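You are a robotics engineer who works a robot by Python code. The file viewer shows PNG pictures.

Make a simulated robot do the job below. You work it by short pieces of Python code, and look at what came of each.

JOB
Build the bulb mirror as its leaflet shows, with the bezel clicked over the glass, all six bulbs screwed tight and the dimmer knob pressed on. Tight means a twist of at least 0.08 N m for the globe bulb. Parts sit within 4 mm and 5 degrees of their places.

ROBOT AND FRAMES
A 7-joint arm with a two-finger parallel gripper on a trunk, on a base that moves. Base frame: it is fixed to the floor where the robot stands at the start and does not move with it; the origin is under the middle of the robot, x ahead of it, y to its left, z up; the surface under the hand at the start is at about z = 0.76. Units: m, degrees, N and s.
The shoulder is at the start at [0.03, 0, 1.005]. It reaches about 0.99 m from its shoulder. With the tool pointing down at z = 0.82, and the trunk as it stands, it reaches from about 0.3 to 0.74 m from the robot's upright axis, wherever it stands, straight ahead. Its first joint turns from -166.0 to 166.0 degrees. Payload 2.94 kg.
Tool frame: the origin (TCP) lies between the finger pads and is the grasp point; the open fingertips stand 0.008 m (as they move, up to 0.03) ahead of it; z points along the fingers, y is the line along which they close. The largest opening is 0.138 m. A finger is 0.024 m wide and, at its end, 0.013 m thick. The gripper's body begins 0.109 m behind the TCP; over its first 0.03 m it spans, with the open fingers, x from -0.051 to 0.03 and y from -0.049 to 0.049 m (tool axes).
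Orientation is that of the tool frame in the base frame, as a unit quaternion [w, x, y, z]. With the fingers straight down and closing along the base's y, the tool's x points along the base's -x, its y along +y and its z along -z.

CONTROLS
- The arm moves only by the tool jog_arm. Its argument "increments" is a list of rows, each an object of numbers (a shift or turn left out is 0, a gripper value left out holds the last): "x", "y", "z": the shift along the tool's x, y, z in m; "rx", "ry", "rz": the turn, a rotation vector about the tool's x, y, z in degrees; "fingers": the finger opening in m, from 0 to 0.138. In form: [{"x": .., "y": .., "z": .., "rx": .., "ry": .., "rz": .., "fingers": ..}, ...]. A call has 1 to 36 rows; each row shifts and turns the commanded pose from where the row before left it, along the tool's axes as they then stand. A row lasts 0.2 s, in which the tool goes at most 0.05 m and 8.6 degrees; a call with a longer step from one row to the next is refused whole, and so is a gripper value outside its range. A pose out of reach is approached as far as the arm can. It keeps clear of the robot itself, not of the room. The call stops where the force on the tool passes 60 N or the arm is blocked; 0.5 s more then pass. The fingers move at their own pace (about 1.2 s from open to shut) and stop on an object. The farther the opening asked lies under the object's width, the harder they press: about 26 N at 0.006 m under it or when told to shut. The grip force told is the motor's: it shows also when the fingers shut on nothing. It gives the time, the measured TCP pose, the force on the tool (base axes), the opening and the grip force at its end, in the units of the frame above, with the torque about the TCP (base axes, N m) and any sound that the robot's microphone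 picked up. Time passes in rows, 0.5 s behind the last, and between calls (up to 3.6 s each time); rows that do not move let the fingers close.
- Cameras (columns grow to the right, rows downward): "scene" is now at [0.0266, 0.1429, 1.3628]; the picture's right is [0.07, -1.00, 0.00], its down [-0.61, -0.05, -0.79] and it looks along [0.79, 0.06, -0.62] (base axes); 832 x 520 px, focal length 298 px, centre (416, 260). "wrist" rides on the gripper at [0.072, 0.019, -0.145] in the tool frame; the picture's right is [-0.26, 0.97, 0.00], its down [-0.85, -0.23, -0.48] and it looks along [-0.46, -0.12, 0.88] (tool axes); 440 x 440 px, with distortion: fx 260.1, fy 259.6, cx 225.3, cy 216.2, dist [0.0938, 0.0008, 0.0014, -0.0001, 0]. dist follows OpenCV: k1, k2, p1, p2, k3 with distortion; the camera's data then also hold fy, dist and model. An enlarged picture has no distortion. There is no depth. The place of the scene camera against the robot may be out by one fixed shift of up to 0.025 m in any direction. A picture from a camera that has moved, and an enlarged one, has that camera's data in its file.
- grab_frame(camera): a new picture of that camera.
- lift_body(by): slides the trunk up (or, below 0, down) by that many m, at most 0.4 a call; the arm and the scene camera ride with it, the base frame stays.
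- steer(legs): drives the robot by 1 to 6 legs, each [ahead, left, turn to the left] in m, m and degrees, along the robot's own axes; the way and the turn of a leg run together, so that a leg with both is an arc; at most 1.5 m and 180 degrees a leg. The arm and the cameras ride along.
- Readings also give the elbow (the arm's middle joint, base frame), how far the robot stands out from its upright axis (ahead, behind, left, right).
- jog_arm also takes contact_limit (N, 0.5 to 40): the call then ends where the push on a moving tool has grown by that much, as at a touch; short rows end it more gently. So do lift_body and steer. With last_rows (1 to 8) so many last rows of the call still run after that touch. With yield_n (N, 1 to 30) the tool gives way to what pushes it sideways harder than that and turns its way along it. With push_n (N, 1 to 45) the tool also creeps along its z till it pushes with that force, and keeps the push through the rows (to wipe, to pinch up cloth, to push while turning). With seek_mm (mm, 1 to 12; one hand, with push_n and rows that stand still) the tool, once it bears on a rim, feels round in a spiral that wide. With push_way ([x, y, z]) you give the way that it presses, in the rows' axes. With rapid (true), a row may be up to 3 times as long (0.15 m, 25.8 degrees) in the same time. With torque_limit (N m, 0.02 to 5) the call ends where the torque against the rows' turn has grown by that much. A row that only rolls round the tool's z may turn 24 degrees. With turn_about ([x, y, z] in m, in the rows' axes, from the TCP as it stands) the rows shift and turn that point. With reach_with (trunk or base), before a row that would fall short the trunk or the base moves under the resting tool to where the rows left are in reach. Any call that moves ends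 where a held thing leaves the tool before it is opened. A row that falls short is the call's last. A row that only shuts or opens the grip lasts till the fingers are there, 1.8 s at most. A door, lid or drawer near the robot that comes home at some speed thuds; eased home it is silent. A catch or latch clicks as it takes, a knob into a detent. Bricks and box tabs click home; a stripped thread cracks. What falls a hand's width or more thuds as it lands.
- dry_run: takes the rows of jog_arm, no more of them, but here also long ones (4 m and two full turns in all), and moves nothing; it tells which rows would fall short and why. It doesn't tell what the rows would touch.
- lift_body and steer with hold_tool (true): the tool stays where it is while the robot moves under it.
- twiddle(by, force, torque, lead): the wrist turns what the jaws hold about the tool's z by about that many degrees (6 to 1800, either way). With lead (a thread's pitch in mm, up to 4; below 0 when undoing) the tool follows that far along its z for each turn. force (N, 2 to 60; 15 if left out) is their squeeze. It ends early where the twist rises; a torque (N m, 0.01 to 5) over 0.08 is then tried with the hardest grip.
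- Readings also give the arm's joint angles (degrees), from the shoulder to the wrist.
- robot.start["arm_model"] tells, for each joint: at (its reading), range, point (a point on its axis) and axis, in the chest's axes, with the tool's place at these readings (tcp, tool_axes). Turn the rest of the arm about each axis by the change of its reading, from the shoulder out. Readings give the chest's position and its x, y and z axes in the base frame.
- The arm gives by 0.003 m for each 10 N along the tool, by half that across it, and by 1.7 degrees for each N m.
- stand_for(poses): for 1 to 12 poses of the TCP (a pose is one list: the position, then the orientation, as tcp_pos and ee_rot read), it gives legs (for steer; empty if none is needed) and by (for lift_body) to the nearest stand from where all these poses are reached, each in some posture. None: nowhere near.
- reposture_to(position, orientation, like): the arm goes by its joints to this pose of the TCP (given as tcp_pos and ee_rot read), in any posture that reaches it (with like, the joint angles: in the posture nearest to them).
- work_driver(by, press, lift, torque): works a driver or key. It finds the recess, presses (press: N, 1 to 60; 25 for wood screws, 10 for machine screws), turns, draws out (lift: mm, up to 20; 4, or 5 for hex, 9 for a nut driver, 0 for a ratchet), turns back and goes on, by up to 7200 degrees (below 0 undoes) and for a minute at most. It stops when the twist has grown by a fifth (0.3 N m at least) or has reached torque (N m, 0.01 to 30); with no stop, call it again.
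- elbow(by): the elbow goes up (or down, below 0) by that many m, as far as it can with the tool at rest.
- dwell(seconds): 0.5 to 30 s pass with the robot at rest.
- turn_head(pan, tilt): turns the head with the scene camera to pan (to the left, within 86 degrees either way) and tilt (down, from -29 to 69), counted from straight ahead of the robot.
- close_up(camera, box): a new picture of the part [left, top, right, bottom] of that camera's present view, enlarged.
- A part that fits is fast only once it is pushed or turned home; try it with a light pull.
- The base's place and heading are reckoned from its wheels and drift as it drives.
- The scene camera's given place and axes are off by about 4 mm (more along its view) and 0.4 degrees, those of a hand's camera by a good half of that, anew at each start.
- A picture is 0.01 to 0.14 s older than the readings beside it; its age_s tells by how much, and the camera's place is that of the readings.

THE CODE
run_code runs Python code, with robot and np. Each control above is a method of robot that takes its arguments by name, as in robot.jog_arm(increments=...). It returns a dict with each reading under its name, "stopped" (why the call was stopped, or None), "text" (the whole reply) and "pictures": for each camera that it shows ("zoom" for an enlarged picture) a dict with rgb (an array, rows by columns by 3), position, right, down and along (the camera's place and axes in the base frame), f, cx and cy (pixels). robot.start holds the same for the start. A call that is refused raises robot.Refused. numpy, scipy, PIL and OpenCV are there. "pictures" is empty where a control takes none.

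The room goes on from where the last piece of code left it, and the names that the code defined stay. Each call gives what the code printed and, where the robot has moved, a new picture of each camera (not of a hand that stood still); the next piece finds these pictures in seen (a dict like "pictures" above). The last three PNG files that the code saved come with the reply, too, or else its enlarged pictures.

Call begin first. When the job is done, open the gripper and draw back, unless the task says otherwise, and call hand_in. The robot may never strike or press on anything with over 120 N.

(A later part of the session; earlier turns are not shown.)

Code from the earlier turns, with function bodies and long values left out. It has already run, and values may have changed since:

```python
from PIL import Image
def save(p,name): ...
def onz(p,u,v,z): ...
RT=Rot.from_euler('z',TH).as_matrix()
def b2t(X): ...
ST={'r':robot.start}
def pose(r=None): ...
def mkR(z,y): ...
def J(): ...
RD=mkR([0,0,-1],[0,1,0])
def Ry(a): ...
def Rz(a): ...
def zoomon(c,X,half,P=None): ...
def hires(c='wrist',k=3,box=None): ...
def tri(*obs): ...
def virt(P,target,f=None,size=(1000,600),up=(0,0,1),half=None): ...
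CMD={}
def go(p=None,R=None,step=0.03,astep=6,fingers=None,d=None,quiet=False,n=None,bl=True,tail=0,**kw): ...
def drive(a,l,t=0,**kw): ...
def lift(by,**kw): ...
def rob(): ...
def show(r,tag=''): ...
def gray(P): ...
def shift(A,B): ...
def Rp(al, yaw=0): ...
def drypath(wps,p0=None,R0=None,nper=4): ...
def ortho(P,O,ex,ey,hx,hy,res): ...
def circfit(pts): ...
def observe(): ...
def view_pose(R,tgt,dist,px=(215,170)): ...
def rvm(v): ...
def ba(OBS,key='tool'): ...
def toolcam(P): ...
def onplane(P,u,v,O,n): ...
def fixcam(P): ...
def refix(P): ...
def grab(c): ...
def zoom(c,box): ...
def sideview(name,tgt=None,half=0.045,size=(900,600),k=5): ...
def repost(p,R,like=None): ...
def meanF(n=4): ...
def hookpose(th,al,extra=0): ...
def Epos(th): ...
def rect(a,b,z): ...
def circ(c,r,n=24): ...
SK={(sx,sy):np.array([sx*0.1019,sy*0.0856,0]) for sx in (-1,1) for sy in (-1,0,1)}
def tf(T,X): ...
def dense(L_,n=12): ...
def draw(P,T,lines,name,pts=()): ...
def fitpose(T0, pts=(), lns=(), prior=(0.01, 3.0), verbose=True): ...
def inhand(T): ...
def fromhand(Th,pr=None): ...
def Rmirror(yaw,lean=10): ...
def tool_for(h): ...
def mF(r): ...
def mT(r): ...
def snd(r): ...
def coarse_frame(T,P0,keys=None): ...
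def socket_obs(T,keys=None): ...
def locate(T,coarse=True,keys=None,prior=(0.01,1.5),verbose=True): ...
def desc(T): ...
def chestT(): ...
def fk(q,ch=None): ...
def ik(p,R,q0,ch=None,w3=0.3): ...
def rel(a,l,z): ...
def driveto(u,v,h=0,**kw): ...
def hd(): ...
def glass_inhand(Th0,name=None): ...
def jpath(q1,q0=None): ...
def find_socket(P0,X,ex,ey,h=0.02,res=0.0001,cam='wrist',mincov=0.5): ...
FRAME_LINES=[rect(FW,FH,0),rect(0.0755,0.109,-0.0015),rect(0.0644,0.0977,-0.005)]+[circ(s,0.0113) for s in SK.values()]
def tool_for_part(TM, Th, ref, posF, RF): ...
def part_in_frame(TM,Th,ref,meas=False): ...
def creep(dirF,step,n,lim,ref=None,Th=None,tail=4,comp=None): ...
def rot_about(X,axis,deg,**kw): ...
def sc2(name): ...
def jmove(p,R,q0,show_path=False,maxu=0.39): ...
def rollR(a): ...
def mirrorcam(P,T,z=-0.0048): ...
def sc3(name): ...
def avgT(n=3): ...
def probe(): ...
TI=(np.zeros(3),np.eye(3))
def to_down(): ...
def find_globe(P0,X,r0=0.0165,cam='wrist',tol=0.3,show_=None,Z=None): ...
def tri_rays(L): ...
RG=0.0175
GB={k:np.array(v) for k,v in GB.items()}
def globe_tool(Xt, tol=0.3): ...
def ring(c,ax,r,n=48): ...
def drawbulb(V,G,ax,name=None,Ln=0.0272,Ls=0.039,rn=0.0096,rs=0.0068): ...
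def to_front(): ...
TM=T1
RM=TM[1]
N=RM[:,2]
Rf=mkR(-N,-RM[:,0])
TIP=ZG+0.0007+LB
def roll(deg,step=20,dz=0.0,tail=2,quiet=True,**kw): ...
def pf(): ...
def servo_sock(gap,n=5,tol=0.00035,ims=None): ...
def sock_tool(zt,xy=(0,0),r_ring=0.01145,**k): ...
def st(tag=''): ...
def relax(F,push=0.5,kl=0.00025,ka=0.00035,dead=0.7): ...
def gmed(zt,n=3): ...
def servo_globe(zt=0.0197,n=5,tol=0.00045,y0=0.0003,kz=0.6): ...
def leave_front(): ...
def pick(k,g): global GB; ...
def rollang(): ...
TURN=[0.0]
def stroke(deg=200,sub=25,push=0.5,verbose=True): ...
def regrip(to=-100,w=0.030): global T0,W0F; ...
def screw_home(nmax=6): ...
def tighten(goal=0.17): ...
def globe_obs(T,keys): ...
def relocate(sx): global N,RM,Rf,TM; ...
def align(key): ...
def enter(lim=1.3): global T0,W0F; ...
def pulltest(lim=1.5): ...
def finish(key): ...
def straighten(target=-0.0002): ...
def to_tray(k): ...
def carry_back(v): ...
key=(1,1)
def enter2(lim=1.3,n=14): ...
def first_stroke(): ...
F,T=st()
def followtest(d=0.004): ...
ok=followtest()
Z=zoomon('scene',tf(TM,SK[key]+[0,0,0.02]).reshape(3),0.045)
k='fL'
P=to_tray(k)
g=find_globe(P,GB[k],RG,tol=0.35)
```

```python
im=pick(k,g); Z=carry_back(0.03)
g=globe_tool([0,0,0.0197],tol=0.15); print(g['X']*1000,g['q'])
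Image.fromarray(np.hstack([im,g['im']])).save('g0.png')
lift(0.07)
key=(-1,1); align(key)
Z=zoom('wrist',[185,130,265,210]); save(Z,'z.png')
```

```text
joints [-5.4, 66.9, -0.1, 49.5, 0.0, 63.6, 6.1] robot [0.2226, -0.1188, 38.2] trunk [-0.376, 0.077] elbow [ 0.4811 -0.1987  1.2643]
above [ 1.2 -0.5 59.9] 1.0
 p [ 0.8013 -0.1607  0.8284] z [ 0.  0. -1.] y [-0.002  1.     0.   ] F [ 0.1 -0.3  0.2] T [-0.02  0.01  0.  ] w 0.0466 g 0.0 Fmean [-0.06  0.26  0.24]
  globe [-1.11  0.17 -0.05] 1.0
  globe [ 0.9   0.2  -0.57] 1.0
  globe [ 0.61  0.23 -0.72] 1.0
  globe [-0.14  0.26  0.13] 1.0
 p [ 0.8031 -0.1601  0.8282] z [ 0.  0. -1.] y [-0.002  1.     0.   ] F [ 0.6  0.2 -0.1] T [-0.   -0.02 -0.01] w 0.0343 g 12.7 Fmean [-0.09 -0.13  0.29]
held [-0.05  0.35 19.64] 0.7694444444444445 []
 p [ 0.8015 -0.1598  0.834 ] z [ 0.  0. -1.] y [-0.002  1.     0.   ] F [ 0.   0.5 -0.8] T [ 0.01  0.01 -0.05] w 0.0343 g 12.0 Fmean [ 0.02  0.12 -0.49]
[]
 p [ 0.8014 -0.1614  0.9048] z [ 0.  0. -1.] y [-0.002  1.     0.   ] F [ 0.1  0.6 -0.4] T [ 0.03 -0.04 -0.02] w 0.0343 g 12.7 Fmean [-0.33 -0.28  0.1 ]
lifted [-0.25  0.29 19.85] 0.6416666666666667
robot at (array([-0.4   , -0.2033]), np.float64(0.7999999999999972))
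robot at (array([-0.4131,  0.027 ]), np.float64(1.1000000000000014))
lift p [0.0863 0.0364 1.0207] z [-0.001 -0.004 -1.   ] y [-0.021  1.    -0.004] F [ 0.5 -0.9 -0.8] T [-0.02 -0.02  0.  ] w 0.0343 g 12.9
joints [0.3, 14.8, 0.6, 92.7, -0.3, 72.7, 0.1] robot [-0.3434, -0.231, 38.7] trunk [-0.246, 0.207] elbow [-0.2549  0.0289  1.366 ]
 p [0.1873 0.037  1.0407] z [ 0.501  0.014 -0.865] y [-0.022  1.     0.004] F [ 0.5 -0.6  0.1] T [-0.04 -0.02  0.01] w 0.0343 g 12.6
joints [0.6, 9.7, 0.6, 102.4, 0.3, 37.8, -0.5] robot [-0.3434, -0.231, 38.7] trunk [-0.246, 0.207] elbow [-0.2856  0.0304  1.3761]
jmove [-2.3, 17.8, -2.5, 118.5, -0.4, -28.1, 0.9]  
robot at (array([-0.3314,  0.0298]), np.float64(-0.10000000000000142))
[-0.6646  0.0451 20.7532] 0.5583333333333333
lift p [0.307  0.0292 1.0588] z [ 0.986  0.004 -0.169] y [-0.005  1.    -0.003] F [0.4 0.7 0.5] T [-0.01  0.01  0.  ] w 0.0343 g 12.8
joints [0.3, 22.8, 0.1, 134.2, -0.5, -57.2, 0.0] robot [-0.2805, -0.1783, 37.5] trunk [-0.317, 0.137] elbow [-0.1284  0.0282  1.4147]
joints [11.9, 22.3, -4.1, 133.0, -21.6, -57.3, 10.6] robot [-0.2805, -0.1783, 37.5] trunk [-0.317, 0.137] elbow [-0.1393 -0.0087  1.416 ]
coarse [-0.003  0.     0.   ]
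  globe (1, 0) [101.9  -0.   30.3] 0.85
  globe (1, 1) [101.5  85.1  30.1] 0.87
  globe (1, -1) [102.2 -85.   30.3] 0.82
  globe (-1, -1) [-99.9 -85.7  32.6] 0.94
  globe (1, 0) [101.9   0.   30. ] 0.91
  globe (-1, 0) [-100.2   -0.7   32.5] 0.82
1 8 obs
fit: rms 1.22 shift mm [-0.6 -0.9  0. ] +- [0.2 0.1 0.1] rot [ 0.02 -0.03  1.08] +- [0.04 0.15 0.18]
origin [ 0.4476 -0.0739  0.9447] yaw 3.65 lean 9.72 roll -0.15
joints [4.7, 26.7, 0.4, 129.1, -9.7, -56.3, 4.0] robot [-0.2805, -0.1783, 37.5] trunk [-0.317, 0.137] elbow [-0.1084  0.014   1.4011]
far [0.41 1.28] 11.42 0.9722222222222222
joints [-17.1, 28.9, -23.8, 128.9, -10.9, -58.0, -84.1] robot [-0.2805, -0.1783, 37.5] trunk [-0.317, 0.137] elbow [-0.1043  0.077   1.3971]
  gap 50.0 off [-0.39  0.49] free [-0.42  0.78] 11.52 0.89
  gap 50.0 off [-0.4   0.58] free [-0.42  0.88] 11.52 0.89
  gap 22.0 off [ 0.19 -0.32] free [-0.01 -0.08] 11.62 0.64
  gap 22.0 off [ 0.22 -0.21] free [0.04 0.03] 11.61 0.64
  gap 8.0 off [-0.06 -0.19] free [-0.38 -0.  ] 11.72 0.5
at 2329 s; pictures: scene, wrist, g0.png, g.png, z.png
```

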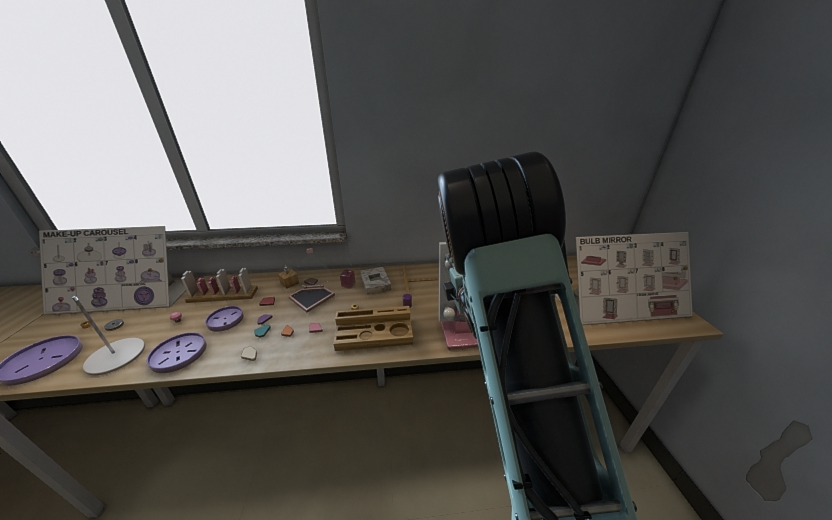

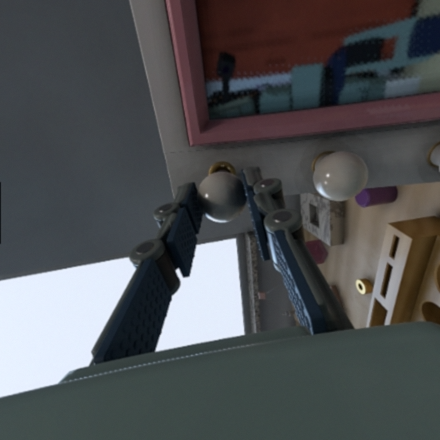

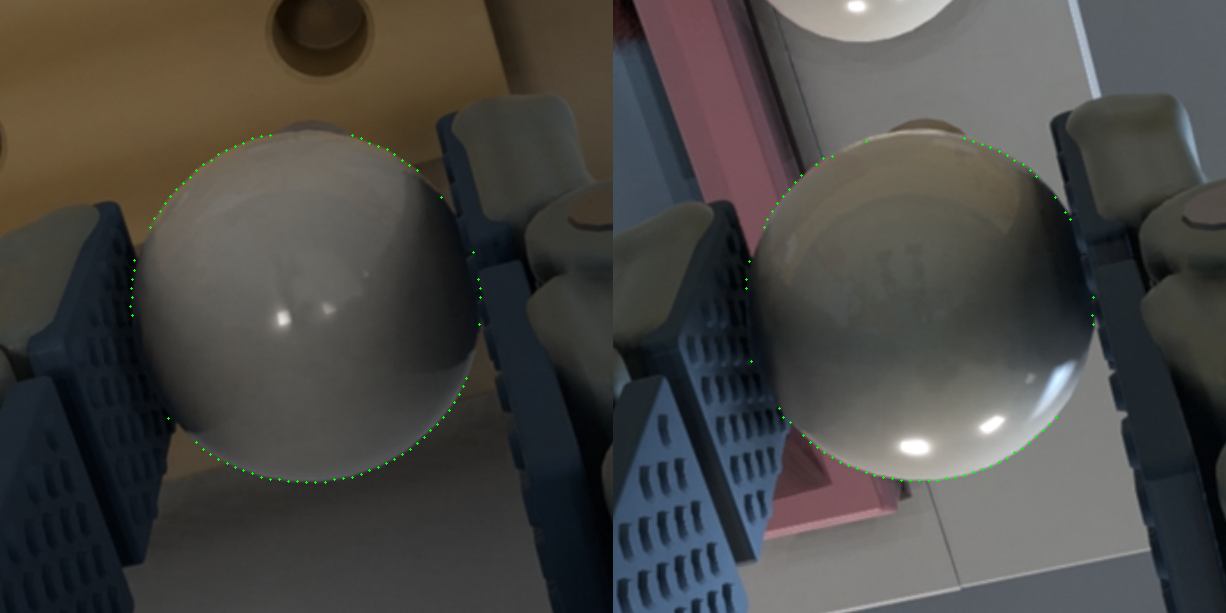

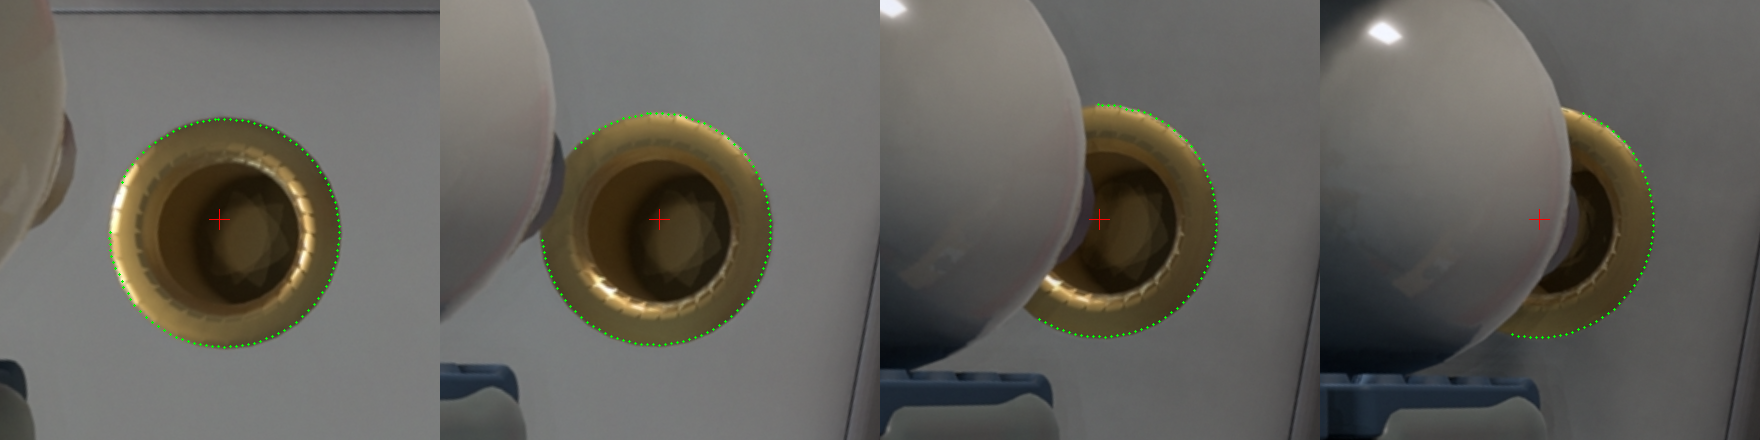

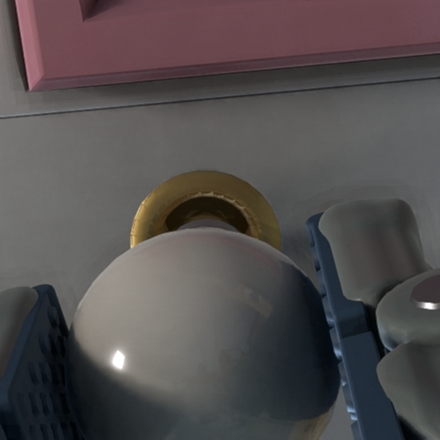

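```python
def enter3(lim=1.3,n=20):
    for i in range(n):
        go(CMD['p']-N*0.0006,step=0.0003,tail=2,bl=False,quiet=True); F,T=probe(); z=pf()[2]-TIP
        o=sock_tool(pf()[2]); print((part_in_frame(TM,TI,[0,0,TIP])*1000).round(1),F.round(1),'ring',(o['xy']*1000).round(2),snd(ST['r']))
        lat=np.linalg.norm(F[:2])
        if F[2]>2.5 or (F[2]>lim and lat<0.55*F[2]): return True
        if lat>0.55: go(CMD['p']+RM@np.r_[F[:2]/lat*0.0005,0.0003 if F[2]>lim else 0],step=0.001,tail=2,bl=False,quiet=True)
    return False
W0F,T0=avgT(6)
go(CMD['p']-N*0.003+CMD['R'][:,0]*0.0003,step=0.002,tail=1,bl=False,quiet=True)
print(enter3())
Z=zoom('wrist',[185,130,265,210]); save(Z,'z.png')
```

```text
[-101.3   85.5    4.4] [-0.3  0.2  0.1] ring [0.62 0.77] []
[-101.3   85.5    3.8] [-0.   0.2  0. ] ring [0.32 0.84] []
[-101.3   85.5    3.2] [-0.  -0.   0.1] ring [-0.19  0.77] []
[-101.3   85.5    2.6] [ 0.4 -0.2  0.5] ring [-0.01  0.81] []
[-101.3   85.5    2. ] [ 0.2 -0.6  0.1] ring [-1.19  0.48] []
[-101.1   85.     1.4] [ 0.1 -0.1 -0. ] ring [-1.03 -0.4 ] []
[-101.1   85.     0.8] [ 0.2 -0.   0.2] ring [-0.19 -0.15] []
[-101.1   85.     0.2] [-0.1 -0.3  0.1] ring [-0.42 -0.11] []
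[-101.1   85.    -0.4] [0.5 0.4 0.2] ring [-1.19  0.  ] []
[-100.7   85.4   -1. ] [-0.4 -0.8  1.4] ring [-1.03  0.08] []
[-101.    84.9   -1.3] [ 1.1 -0.6  2.2] ring [-0.99  0.13] []
True
at 2362 s; pictures: scene, wrist, z.png
```

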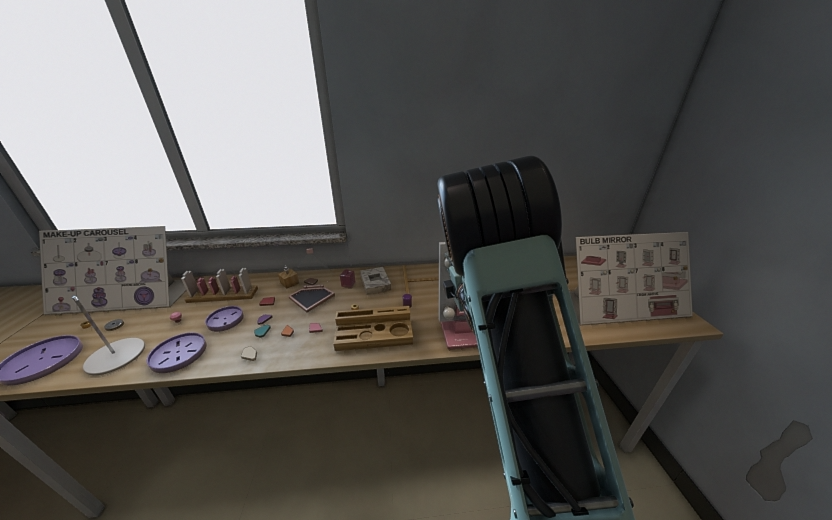

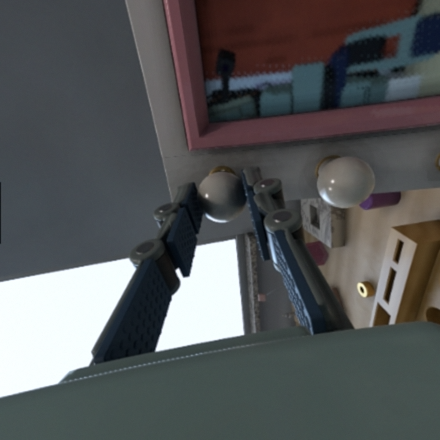

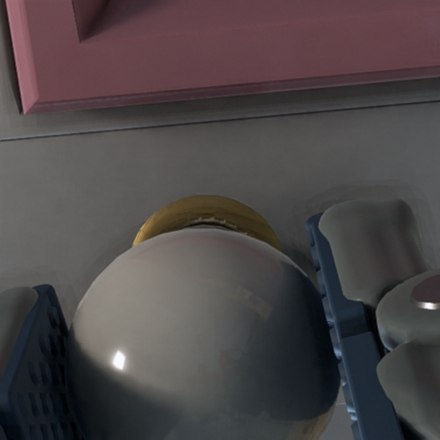

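```python
TURN[0]=0
F,T=probe(); relax(F*[1,1,0],push=0)
stroke(200,push=0.8)
for i in range(2): F,T=probe(); relax(F,push=0)
ok=followtest(0.0035); print('follows',ok)
if ok:
    print('seated',screw_home(),TURN)
    tighten()
Z=zoomon('scene',tf(TM,SK[key]+[0,0,0.02]).reshape(3),0.045); save(Z,'z2.png')
```

```text
25: Z-1.5 F[ 2.2 -0.7  0.3] T-0.01 
50: Z-1.7 F[-0.6 -0.8  1.7] T-0.03 
75: Z-1.6 F[-2.5 -0.6 -0.2] T-0.02 
100: Z-2.1 F[-1.3 -0.4 -0.1] T-0.03 
125: Z-2.6 F[-0.5  0.1 -0.1] T0.00 
150: Z-3.1 F[-0.4 -2.9  0.4] T-0.00 
175: Z-3.3 F[-2.   1.2  2.1] T0.02 
200: Z-3.1 F[-1.4  2.7  1.3] T-0.01 
pulled [-102.2   85.2    1. ] F [ 2.1  0.2 -1.1] T [ 0.172 -0.069 -0.008] j7 77.0 w 0.0343 []
back [-102.2   85.2   -2.5] F [2.1 0.2 0.4] T [-0.099 -0.044 -0.019] j7 76.9 w 0.0343 []
ring shift mm 0.14 (free would be 1.29 )
follows True
  globe [ 2.23  1.04 -0.02] 0.63
  globe [-0.05  0.23 -0.12] 0.55
400: Z-4.0 F[-2.6  0.  -0.2] T-0.02 
  globe [1.29 0.56 0.95] 0.66
  globe [ 0.2   0.45 -0.1 ] 0.61
600: Z-6.0 F[ 0.4 -0.1  0. ] T0.00 
  globe [ 0.97  0.09 -0.02] 0.6
  globe [0.13 0.34 0.26] 0.65
800: Z-6.7 F[-0.  -0.2 -0. ] T-0.02 
  globe [0.98 1.06 0.88] 0.63
  globe [ 1.31 -0.1   0.68] 0.61
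  globe [ 0.26 -0.22 -0.36] 0.6
825: Z-7.5 F[-0.1  0.2  0. ] T0.00 
850: Z-7.7 F[-0.6 -0.2  0.1] T0.01 
875: Z-7.9 F[-0.2 -0.1  0.4] T-0.00 
900: Z-8.1 F[-0.1 -0.3 -0.3] T0.14 
seated True [900]
  globe [-1.22  0.35  3.13] 0.62
  globe [-0.82 -0.47  2.08] 0.63
  globe [0.84 0.22 0.65] 0.59
tighten [np.float64(0.238), ('avg', np.float64(0.218))] grip 15.7 Z -10.2
[]
at 2533 s; pictures: scene, wrist, z.png, z2.png
```

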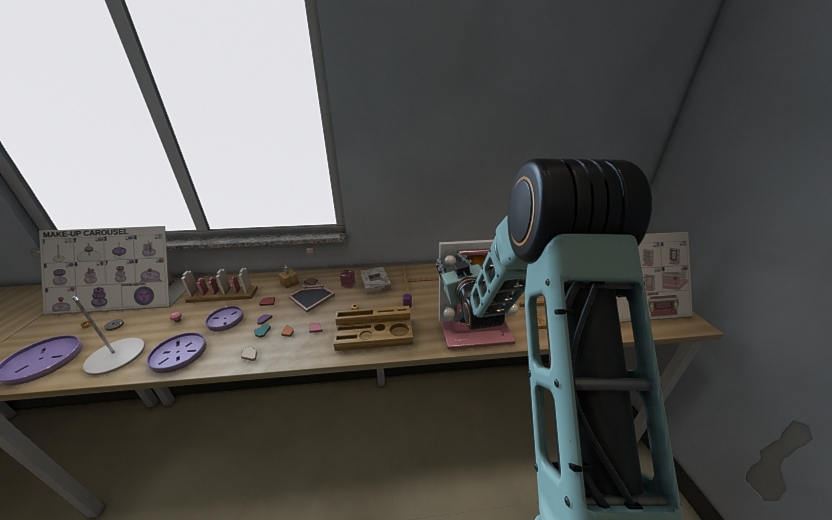

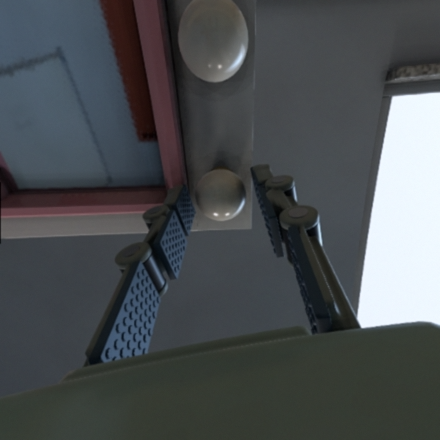

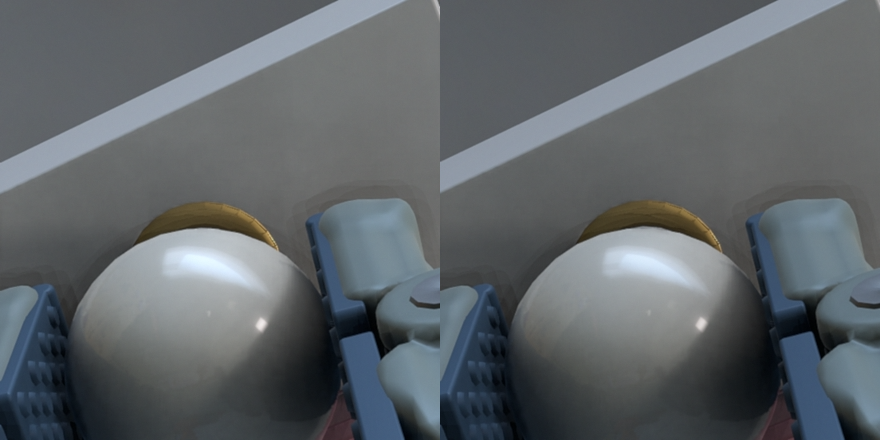

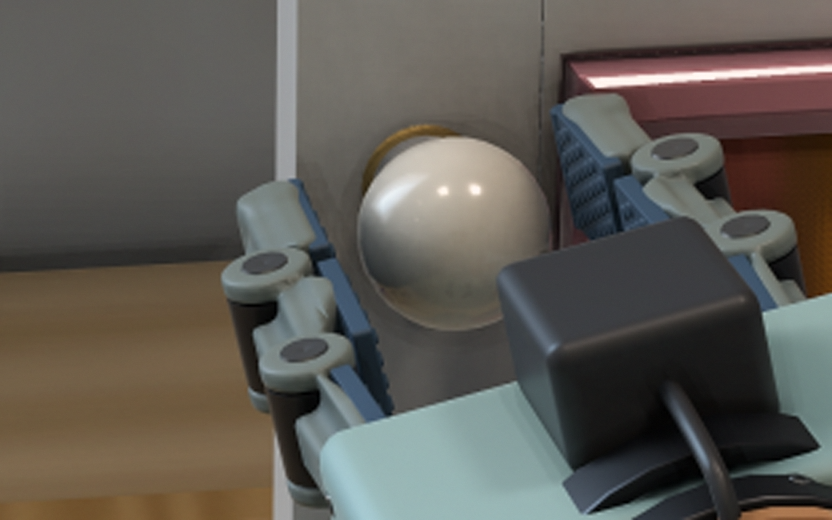

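```python
finish(key)
go(tf(TM,[0.0,0.06,0.19]).reshape(3),Rf,fingers=0.10,tail=3,quiet=True)
ob=globe_obs(TM,list(SK)); 
go(tf(TM,[-0.06,0.05,0.19]).reshape(3),Rf,quiet=True); lift(-0.07)
driveto(-0.33,-0.16,0)
go(tf(TM,[0.05,-0.03,0.19]).reshape(3),Rf,tail=3,quiet=True); J()
ob=globe_obs(TM,list(SK)); T1=fitpose(TM,ob,prior=(0.01,1.0)); desc(T1)
Z=hires('wrist',3); Image.fromarray(Z['rgb']).save('h0.png')
save(zoom('scene',[500,205,680,318]),'leaf.png')
```

```text
[]
joints [17.3, 37.8, -0.2, 133.9, -22.0, -72.5, 3.5] robot [-0.2805, -0.1783, 37.5] trunk [-0.317, 0.137] elbow [-0.0658 -0.0444  1.3581]
  globe (-1, 0) [-101.    -0.    30.9] 0.99
  globe (-1, 1) [-101.    85.    30.5] 0.73
  globe (1, 0) [101.    0.1  32.2] 0.97
  globe (1, 1) [101.   85.   31.9] 0.72
lift p [ 0.2644 -0.0251  0.9576] z [ 0.984  0.062 -0.169] y [-0.063  0.998  0.003] F [-0.3 -0.2 -0.4] T [-0.04  0.    0.  ] w 0.1 g 0.0
joints [15.5, 26.2, 2.3, 139.9, -18.2, -66.7, 3.6] robot [-0.2805, -0.1783, 37.5] trunk [-0.247, 0.207] elbow [-0.1146 -0.0194  1.3327]
robot at (array([-0.3295, -0.1565]), np.float64(-0.30000000000000426))
joints [6.2, 27.7, 7.6, 142.4, -2.7, -70.0, -2.9] robot [-0.1655, -0.3252, 37.3] trunk [-0.247, 0.207] elbow [-0.1084 -0.1737  1.3309]
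  globe (-1, -1) [-106.4  -84.9   31.6] 0.91
  globe (-1, 0) [-106.4    0.2   31.4] 0.82
  globe (1, -1) [ 95.7 -84.9  32.9] 1.0
  globe (1, 0) [95.6 -0.  32.8] 0.91
  globe (1, 1) [95.7 85.1 32. ] 0.67
fit: rms 0.24 shift mm [-0.6  5.4  1. ] +- [0.2 0.1 0.2] rot [-0.06  0.1  -0.23] +- [0.05 0.25 0.3 ]
origin [ 0.447  -0.0685  0.9457] yaw 3.41 lean 9.83 roll -0.09
at 2544 s; pictures: scene, wrist, h0.png, leaf.png
```

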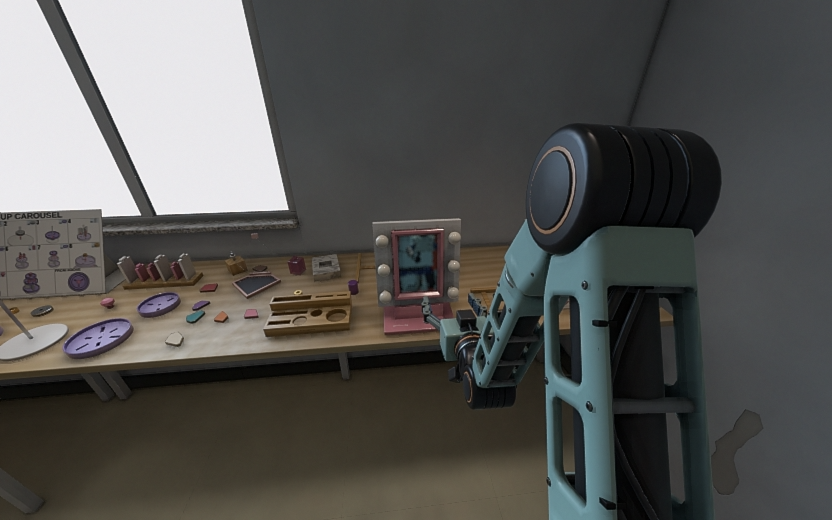

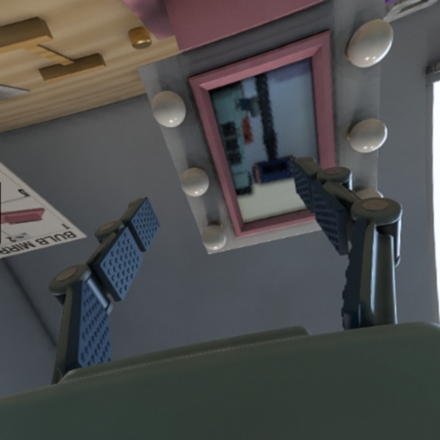

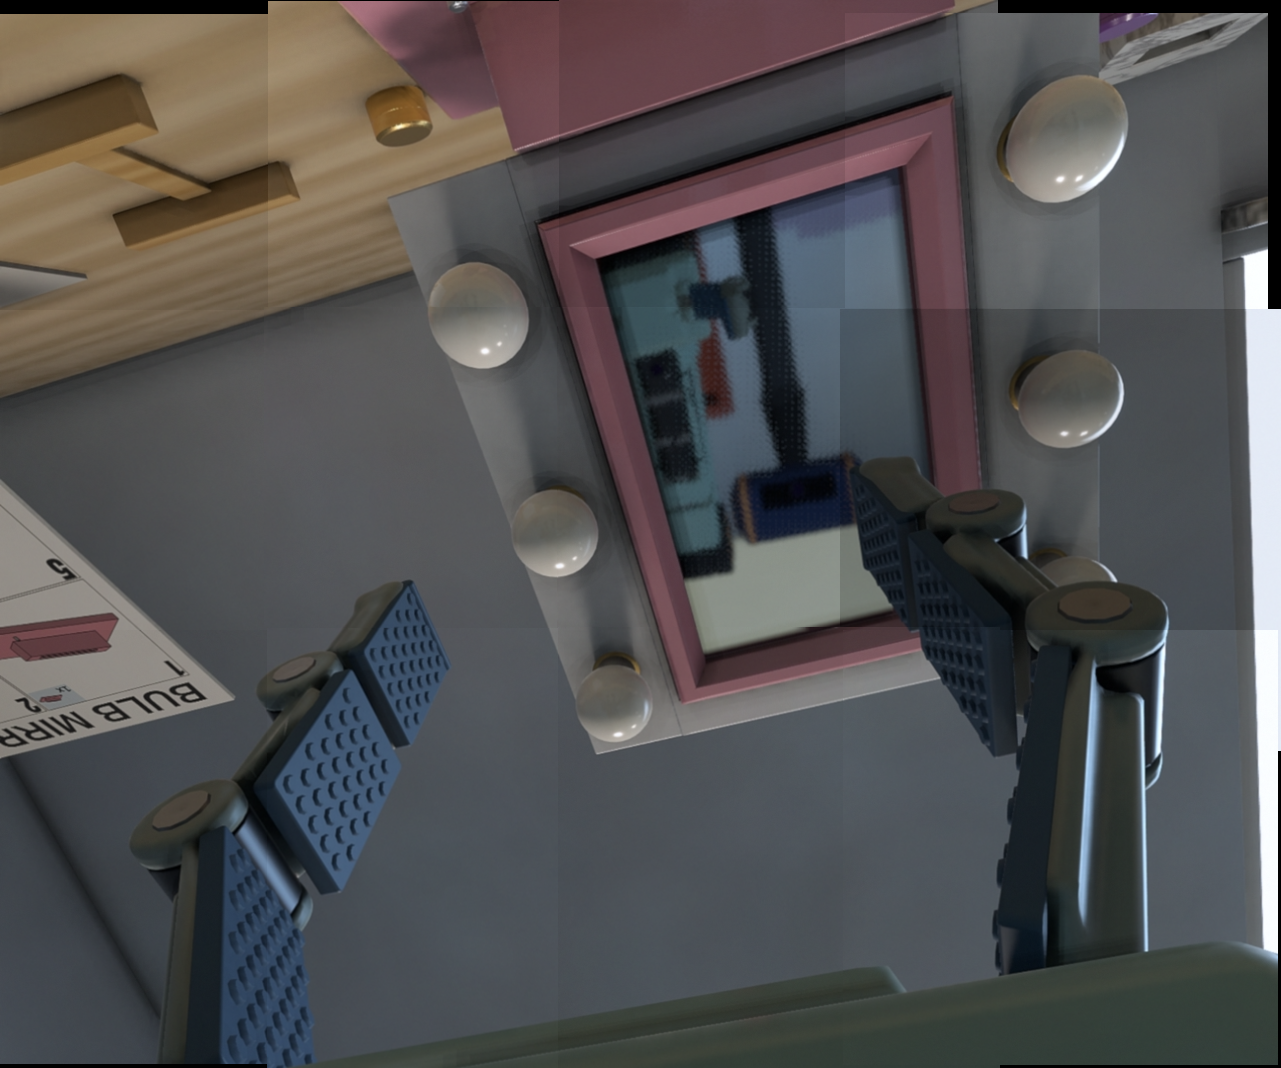

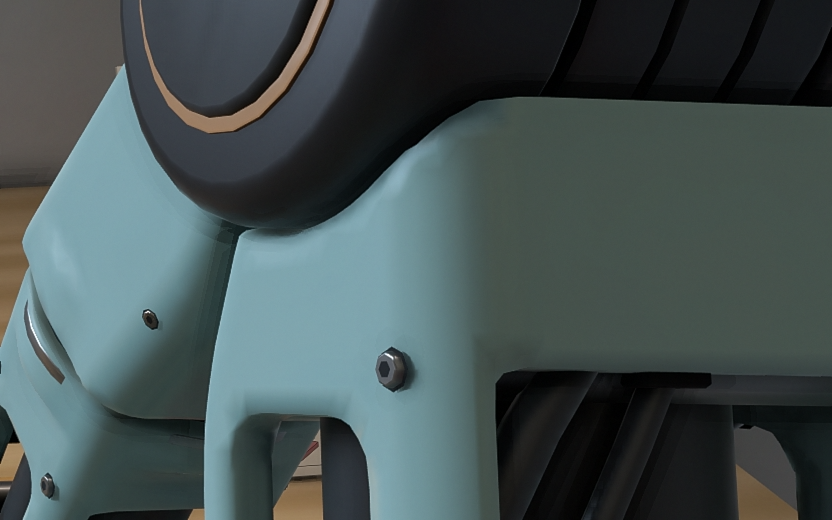

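```python
TM=T1; RM=TM[1]; N=RM[:,2]; Rf=mkR(-N,-RM[:,0])
Ry_=Rz(3.4)
SH0=TM[0]*[1,1,0]+Ry_@np.array([-0.063,-0.075,0.7845]); KN0=TM[0]*[1,1,0]+Ry_@np.array([0.055,-0.135,0.768]); print(SH0,KN0)
VW=[]
for tp in ([0.33,-0.16,0.87],[0.36,-0.27,0.87]):
    go(tp,Rf,tail=3,quiet=True); J()
    P=grab('wrist'); a=zoomon('wrist',SH0,0.022,P); b=zoomon('wrist',KN0,0.03,P)
    a=virt(a,SH0,half=0.018,size=(600,600)); b=virt(b,KN0,half=0.025,size=(600,600)); VW.append((a,b)); print(P['position'])
Image.fromarray(np.vstack([np.hstack([a['rgb'],b['rgb']]) for a,b in VW])).save('k.png')
```

```text
[ 0.3885 -0.1471  0.7845] [ 0.5099 -0.2     0.768 ]
joints [7.8, 44.9, 5.1, 126.9, -7.5, -71.6, -2.4] robot [-0.1655, -0.3252, 37.3] trunk [-0.247, 0.207] elbow [-0.0274 -0.1906  1.2589]
Traceback (most recent call last):
  File "code178", line 7, in <module>
    P=grab('wrist'); a=zoomon('wrist',SH0,0.022,P); b=zoomon('wrist',KN0,0.03,P)
  File "code50", line 30, in grab
    P=_grab(c); return fixcam(P) if c=='wrist' else P
  File "code6", line 20, in grab
    def grab(c): return tp(robot.grab_frame(camera=c)['pictures'][c])
                        ~~^^^^^^^^^^^^^^^^^^^^^^^^^^^^^^^^^^^^^^^^^^^
TypeError: 'list' object is not callable
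at 2545 s; pictures: scene, wrist
```

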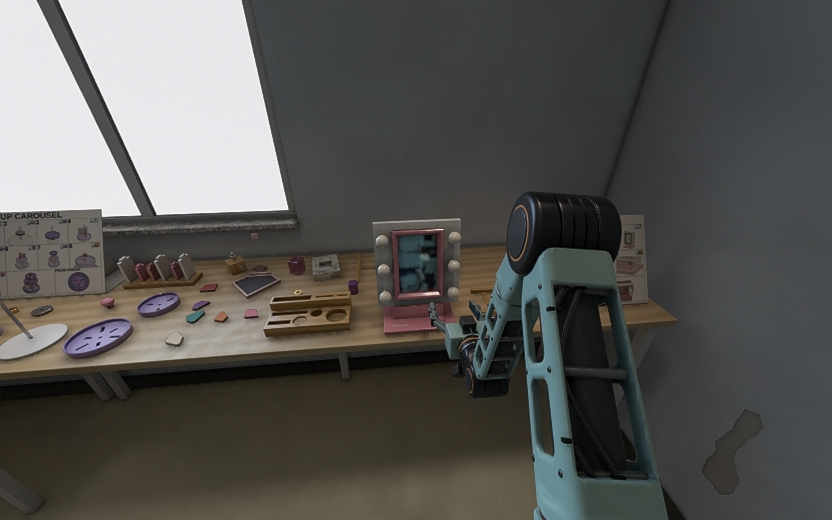

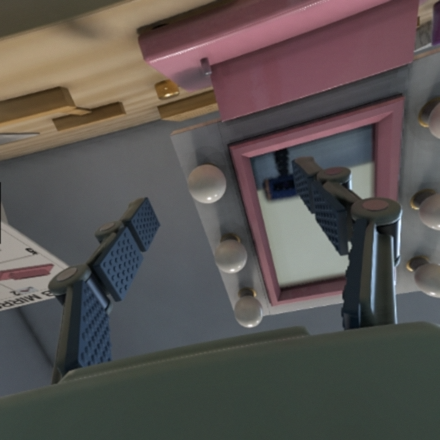

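```python
import linecache
def tp(p):
    q=dict(p); q['position']=b2t(p['position'])
    for k_ in ('right','down','along'): q[k_]=np.asarray(p[k_])@RT
    return q
VW=[]
for tpos in ([0.33,-0.16,0.87],[0.36,-0.27,0.87]):
    go(tpos,Rf,tail=3,quiet=True); J()
    P=grab('wrist'); a_=zoomon('wrist',SH0,0.03,P); b_=zoomon('wrist',KN0,0.045,P)
    a_=virt(a_,SH0,half=0.018,size=(600,600)); b_=virt(b_,KN0,half=0.025,size=(600,600)); VW.append((a_,b_)); print(P['position'])
Image.fromarray(np.vstack([np.hstack([a_['rgb'],b_['rgb']]) for a_,b_ in VW])).save('k.png')
```

```text
joints [7.8, 45.0, 5.1, 126.7, -7.5, -71.5, -2.4] robot [-0.1655, -0.3252, 37.3] trunk [-0.247, 0.207] elbow [-0.0274 -0.1906  1.2589]
[ 0.1728 -0.1468  0.8246]
joints [17.9, 47.1, -0.2, 117.2, -23.6, -65.4, 6.7] robot [-0.1655, -0.3252, 37.3] trunk [-0.247, 0.207] elbow [-0.0308 -0.2469  1.2436]
[ 0.2029 -0.2567  0.8254]
at 2548 s; pictures: scene, wrist, k.png
```

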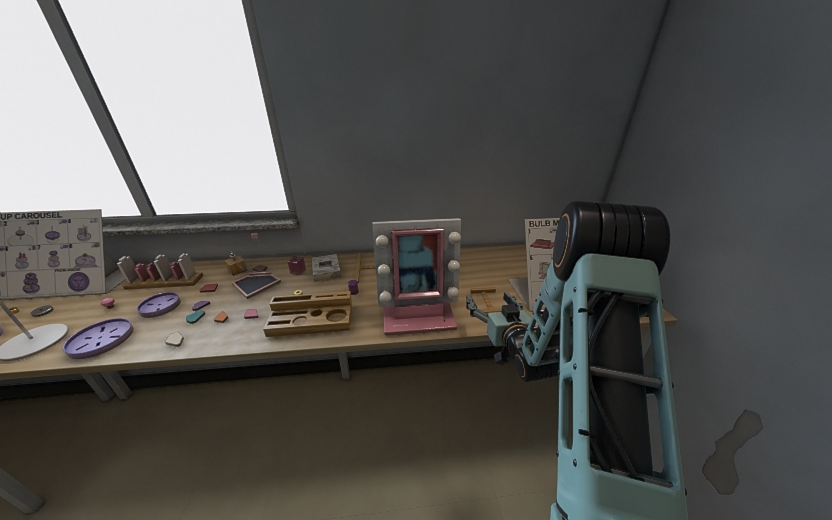

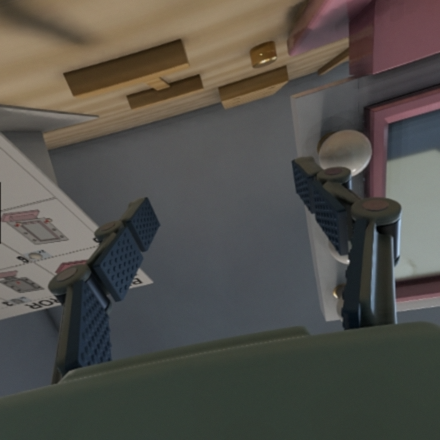

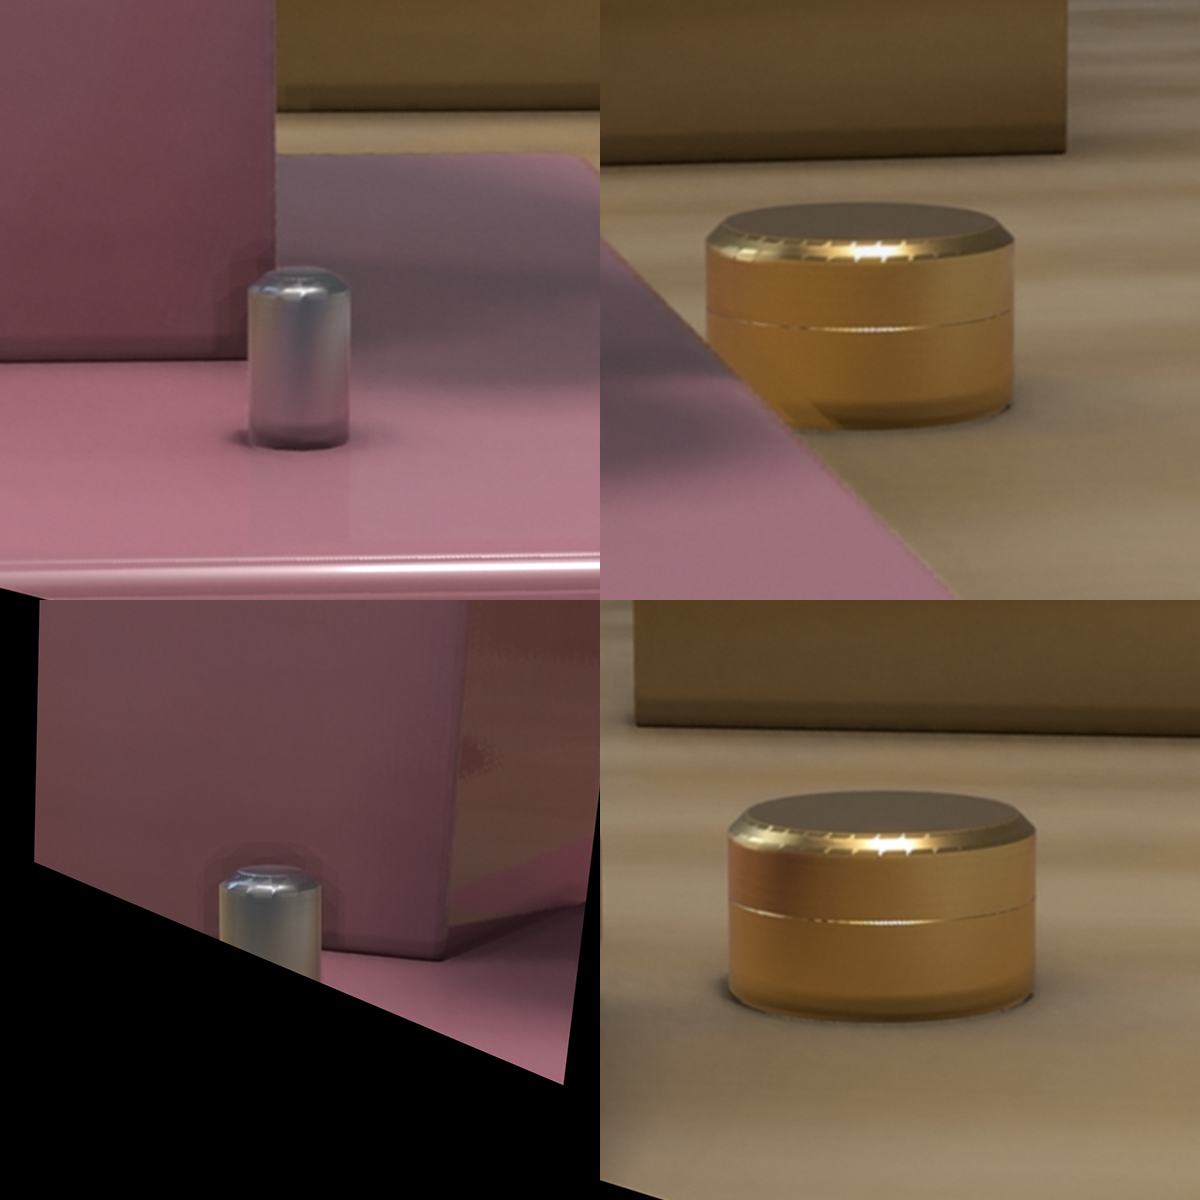

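```python
SHT,e1=tri((VW[0][0],(299,272)),(VW[1][0],(271,272))); KNT,e2=tri((VW[0][1],(260,224)),(VW[1][1],(282,213)))
print('shaft top',SHT,e1,'knob top',KNT,e2, onz(VW[0][1],260,224,0.775),onz(VW[1][1],282,213,0.775))
print('block corner',tri((VW[0][0],(272,358)),(VW[1][0],(325,352))))
P=grab('scene'); print('leaflet',onz(P,527,219,1.04),onz(P,528,312,0.76),onz(P,510,279,0.76))
cp,cR=chestT()
th=30
Rpick=Rz(105)@Ry(-th)@RD; Rput=Rz(3.4)@Ry(-th)@RD
for ur,vr in ((-0.05,-0.24),(-0.15,-0.2),(-0.25,-0.16),(0.05,-0.24)):
  for dz in (0.0,-0.1,-0.2):
    ch=(np.array([ur-0.004,vr,cp[2]+dz]),np.eye(3)); out=[]
    for tgt,R_,q0 in (([0.512,-0.21,0.795],Rpick,[10,40,0,80,-40,60,-80]),([0.375,-0.147,0.812],Rput,[0,30,0,100,0,20,0])):
        q,e=ik(np.array(tgt),R_,np.array(q0,float),ch=ch,w3=1); p,R,pts=fk(q,ch); out.append((q.round(0).tolist(),round(e,1),pts[3].round(2).tolist(),pts[5].round(2).tolist()))
    print(ur,vr,dz,*out,sep='\n    ')
```

```text
shaft top [ 0.3852 -0.147   0.7868] 3.651449609494831e-05 knob top [ 0.5154 -0.1974  0.774 ] 0.0003650871710992797 [ 0.5063 -0.1961  0.775 ] [ 0.5117 -0.1981  0.775 ]
block corner (array([ 0.3945, -0.1453,  0.7799]), np.float64(0.00016721359452265687))
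leaflet [ 0.568  -0.4282  1.04  ] [ 0.4478 -0.4386  0.76  ] [ 0.6443 -0.4435  0.76  ]
-0.05
    -0.24
    0.0
    ([11.0, 49.0, 1.0, 82.0, 29.0, 65.0, -131.0], np.float64(0.0), [0.27, -0.29, 1.24], [0.55, -0.34, 1.03])
    ([-18.0, 15.0, -0.0, 145.0, 37.0, -12.0, -23.0], np.float64(0.0), [0.1, -0.2, 1.37], [0.24, -0.16, 1.05])
-0.05
    -0.24
    -0.1
    ([10.0, 41.0, 1.0, 80.0, 28.0, 75.0, -126.0], np.float64(0.0), [0.23, -0.29, 1.18], [0.55, -0.34, 1.03])
    ([-18.0, -2.0, 0.0, 141.0, -31.0, 14.0, 43.0], np.float64(0.0), [-0.0, -0.23, 1.29], [0.24, -0.16, 1.05])
-0.05
    -0.24
    -0.2
    ([10.0, 35.0, 1.0, 72.0, 27.0, 87.0, -120.0], np.float64(0.0), [0.21, -0.28, 1.1], [0.55, -0.34, 1.03])
    ([-17.0, -13.0, 0.0, 132.0, -13.0, 33.0, 24.0], np.float64(0.0), [-0.07, -0.25, 1.19], [0.24, -0.16, 1.05])
-0.15
    -0.2
    0.0
    ([12.0, 69.0, 1.0, 43.0, 26.0, 84.0, -123.0], np.float64(0.0), [0.22, -0.27, 1.13], [0.55, -0.34, 1.03])
    ([-9.0, 24.0, -2.0, 129.0, 20.0, -3.0, -16.0], np.float64(0.0), [0.05, -0.17, 1.34], [0.24, -0.16, 1.05])
-0.15
    -0.2
    -0.1
    ([12.0, 63.0, 1.0, 38.0, 26.0, 93.0, -118.0], np.float64(0.0), [0.2, -0.27, 1.06], [0.55, -0.34, 1.03])
    ([-7.0, 10.0, -0.0, 126.0, -7.0, 14.0, 10.0], np.float64(0.0), [-0.03, -0.19, 1.28], [0.24, -0.16, 1.05])
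-0.15
    -0.2
    -0.2
    ([12.0, 68.0, 1.0, 11.0, 28.0, 113.0, -108.0], np.float64(1.1), [0.22, -0.27, 0.93], [0.55, -0.34, 1.03])
    ([-7.0, 1.0, 0.0, 117.0, -4.0, 31.0, 6.0], np.float64(0.0), [-0.08, -0.19, 1.19], [0.24, -0.16, 1.05])
-0.25
    -0.16
    0.0
    ([13.0, 84.0, -0.0, 11.0, 27.0, 92.0, -117.0], np.float64(40.8), [0.13, -0.24, 1.03], [0.47, -0.33, 1.04])
    ([0.0, 34.0, 1.0, 110.0, 9.0, 7.0, -11.0], np.float64(0.0), [0.0, -0.16, 1.31], [0.24, -0.16, 1.05])
-0.25
    -0.16
    -0.1
    ([14.0, 76.0, 1.0, 11.0, 27.0, 98.0, -114.0], np.float64(44.6), [0.12, -0.24, 0.98], [0.46, -0.33, 1.03])
    ([-1.0, 23.0, 0.0, 107.0, 4.0, 20.0, -6.0], np.float64(0.0), [-0.05, -0.16, 1.25], [0.24, -0.16, 1.05])
-0.25
    -0.16
    -0.2
    ([14.0, 69.0, 2.0, 11.0, 27.0, 102.0, -110.0], np.float64(54.3), [0.11, -0.24, 0.92], [0.44, -0.33, 1.02])
    ([-1.0, 16.0, 0.0, 99.0, 2.0, 35.0, -4.0], np.float64(0.0), [-0.09, -0.16, 1.16], [0.24, -0.16, 1.05])
0.05
    -0.24
    0.0
    ([13.0, 38.0, 1.0, 106.0, 32.0, 56.0, -140.0], np.float64(0.0), [0.32, -0.29, 1.29], [0.55, -0.34, 1.03])
    ([-12.0, 10.0, 17.0, 147.0, -75.0, 16.0, 97.0], np.float64(38.6), [0.17, -0.21, 1.38], [0.31, -0.12, 1.07])
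0.05
    -0.24
    -0.1
    ([13.0, 27.0, 0.0, 104.0, 29.0, 67.0, -133.0], np.float64(0.0), [0.27, -0.28, 1.23], [0.55, -0.34, 1.03])
    ([-24.0, -14.0, 3.0, 147.0, -25.0, 26.0, 44.0], np.float64(22.2), [0.03, -0.26, 1.28], [0.28, -0.14, 1.07])
0.05
    -0.24
    -0.2
    ([12.0, 20.0, 0.0, 97.0, 27.0, 80.0, -126.0], np.float64(0.0), [0.23, -0.27, 1.16], [0.55, -0.34, 1.03])
    ([-26.0, -30.0, 1.0, 144.0, -17.0, 40.0, 34.0], np.float64(0.0), [-0.06, -0.31, 1.16], [0.24, -0.16, 1.05])
at 2548 s; pictures: none, as the robot has not moved
```

```python
print('block corner',tri((VW[0][0],(272,358)),(VW[1][0],(443,358))))
go([0.28,-0.20,0.97],Rf,fingers=0.04,quiet=True)
c_,h_=rob(); driveto(-0.41,-0.20,0)
to_down()
lift(-0.10)
go(rel(0.50,0,0.90),Rz(hd())@RD,quiet=True); J()
driveto(-0.24,-0.215,0)
go([0.27,-0.25,0.89],Rz(95)@Ry(-20)@RD,tail=2); J()
P=grab('scene')
```

```text
block corner (array([ 0.4101, -0.1452,  0.7768]), np.float64(0.00016470804190442116))
robot at (array([-0.4141, -0.1997]), np.float64(-0.20000000000000284))
 p [ 0.2449 -0.201   1.0001] z [ 0.926 -0.006 -0.377] y [ 0.006  1.    -0.001] F [-0.7  0.1  0.6] T [ 0.01 -0.04  0.02] w 0.0397 g 0.1
joints [3.3, 16.7, 3.9, 126.3, 1.8, -30.8, -2.4] robot [-0.2064, -0.4114, 37.4] trunk [-0.247, 0.207] elbow [-0.2471 -0.2047  1.3629]
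jmove [1.1, 11.2, 0.8, 105.4, 0.1, 38.4, -0.4]  
 p [ 0.0448 -0.2022  0.999 ] z [ 0.004  0.001 -1.   ] y [0.009 1.    0.001] F [1.  0.3 0.4] T [ 0.02 -0.01  0.02] w 0.0397 g 0.0
joints [0.8, 8.9, 0.7, 104.1, -0.1, 66.8, 0.4] robot [-0.2064, -0.4114, 37.4] trunk [-0.247, 0.207] elbow [-0.2938 -0.2009  1.3763]
lift p [ 0.0447 -0.202   0.9003] z [ 0.003  0.001 -1.   ] y [0.009 1.    0.001] F [-0.4 -0.2  0.7] T [0.03 0.03 0.  ] w 0.0397 g 0.1
joints [-0.1, 9.1, -0.3, 104.1, 0.1, 66.7, 0.2] robot [-0.2064, -0.4114, 37.4] trunk [-0.147, 0.307] elbow [-0.2896 -0.1988  1.2771]
joints [-0.2, 15.5, -0.1, 95.6, 0.0, 69.1, -0.1] robot [-0.2064, -0.4114, 37.4] trunk [-0.147, 0.307] elbow [-0.2528 -0.1971  1.2665]
robot at (array([-0.2376, -0.211 ]), np.float64(-0.10000000000000142))
 p [ 0.2687 -0.2497  0.8906] z [-0.029  0.345 -0.938] y [-0.997 -0.082  0.   ] F [ 0.1 -0.7 -0.8] T [ 0.01 -0.07  0.01] w 0.0397 g 0.1 Fmean [ 0.23  0.   -0.14]
joints [24.3, 21.6, 12.1, 91.5, 15.3, 74.1, -112.7] robot [-0.0595, -0.3121, 37.5] trunk [-0.147, 0.306] elbow [-0.0546 -0.2778  1.2491]
at 2564 s; pictures: scene, wrist
```

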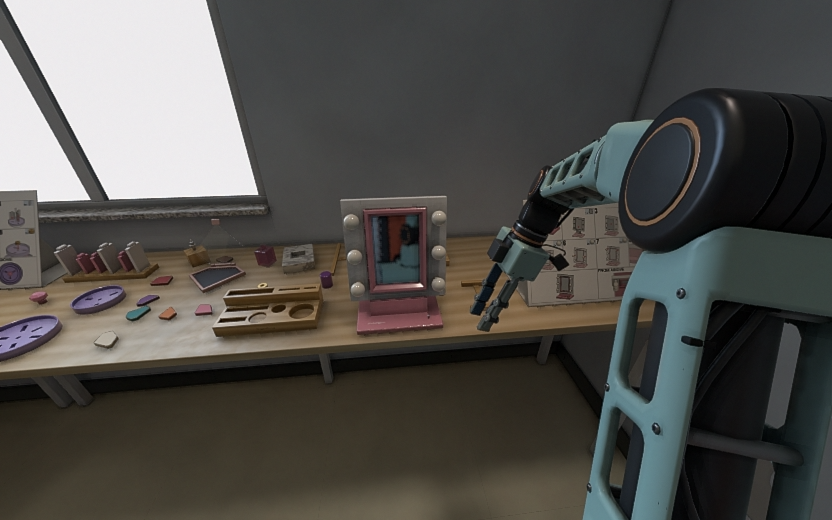

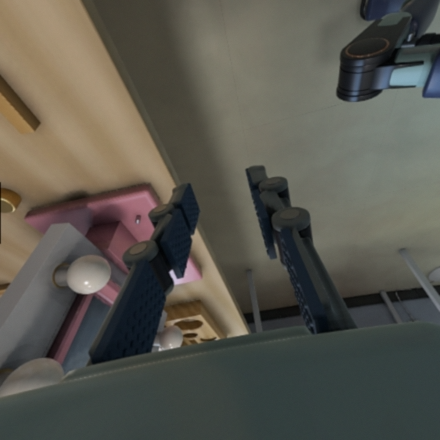

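```python
go([0.255,-0.265,0.89],quiet=True)
driveto(-0.115,-0.215,0); J(); print(pose()[0])
go(CMD['p'],tail=3,quiet=True)
P=grab('wrist'); Z=hires('wrist',2); 
draw(Z,TM,FRAME_LINES,'h0.png',[SHT,KNT]+[tf(TM,SK[k_]+[0,0,0.03]).reshape(3) for k_ in SK])
ob=globe_obs(TM,[(1,-1)])
P=grab('scene'); Zs=zoom('scene',[330,150,650,350]); save(Zs,'z.png')
```

```text
robot at (array([-0.1133, -0.2188]), np.float64(-0.20000000000000284))
joints [26.1, 20.1, 11.6, 93.9, 15.6, 74.0, -115.0] robot [0.0437, -0.2425, 37.4] trunk [-0.147, 0.306] elbow [ 0.056  -0.2806  1.254 ]
[ 0.3724 -0.2691  0.8902]
  globe (1, -1) [ 99.4 -86.5  35.7] 0.72
at 2567 s; pictures: scene, wrist, h0.png, z.png
```

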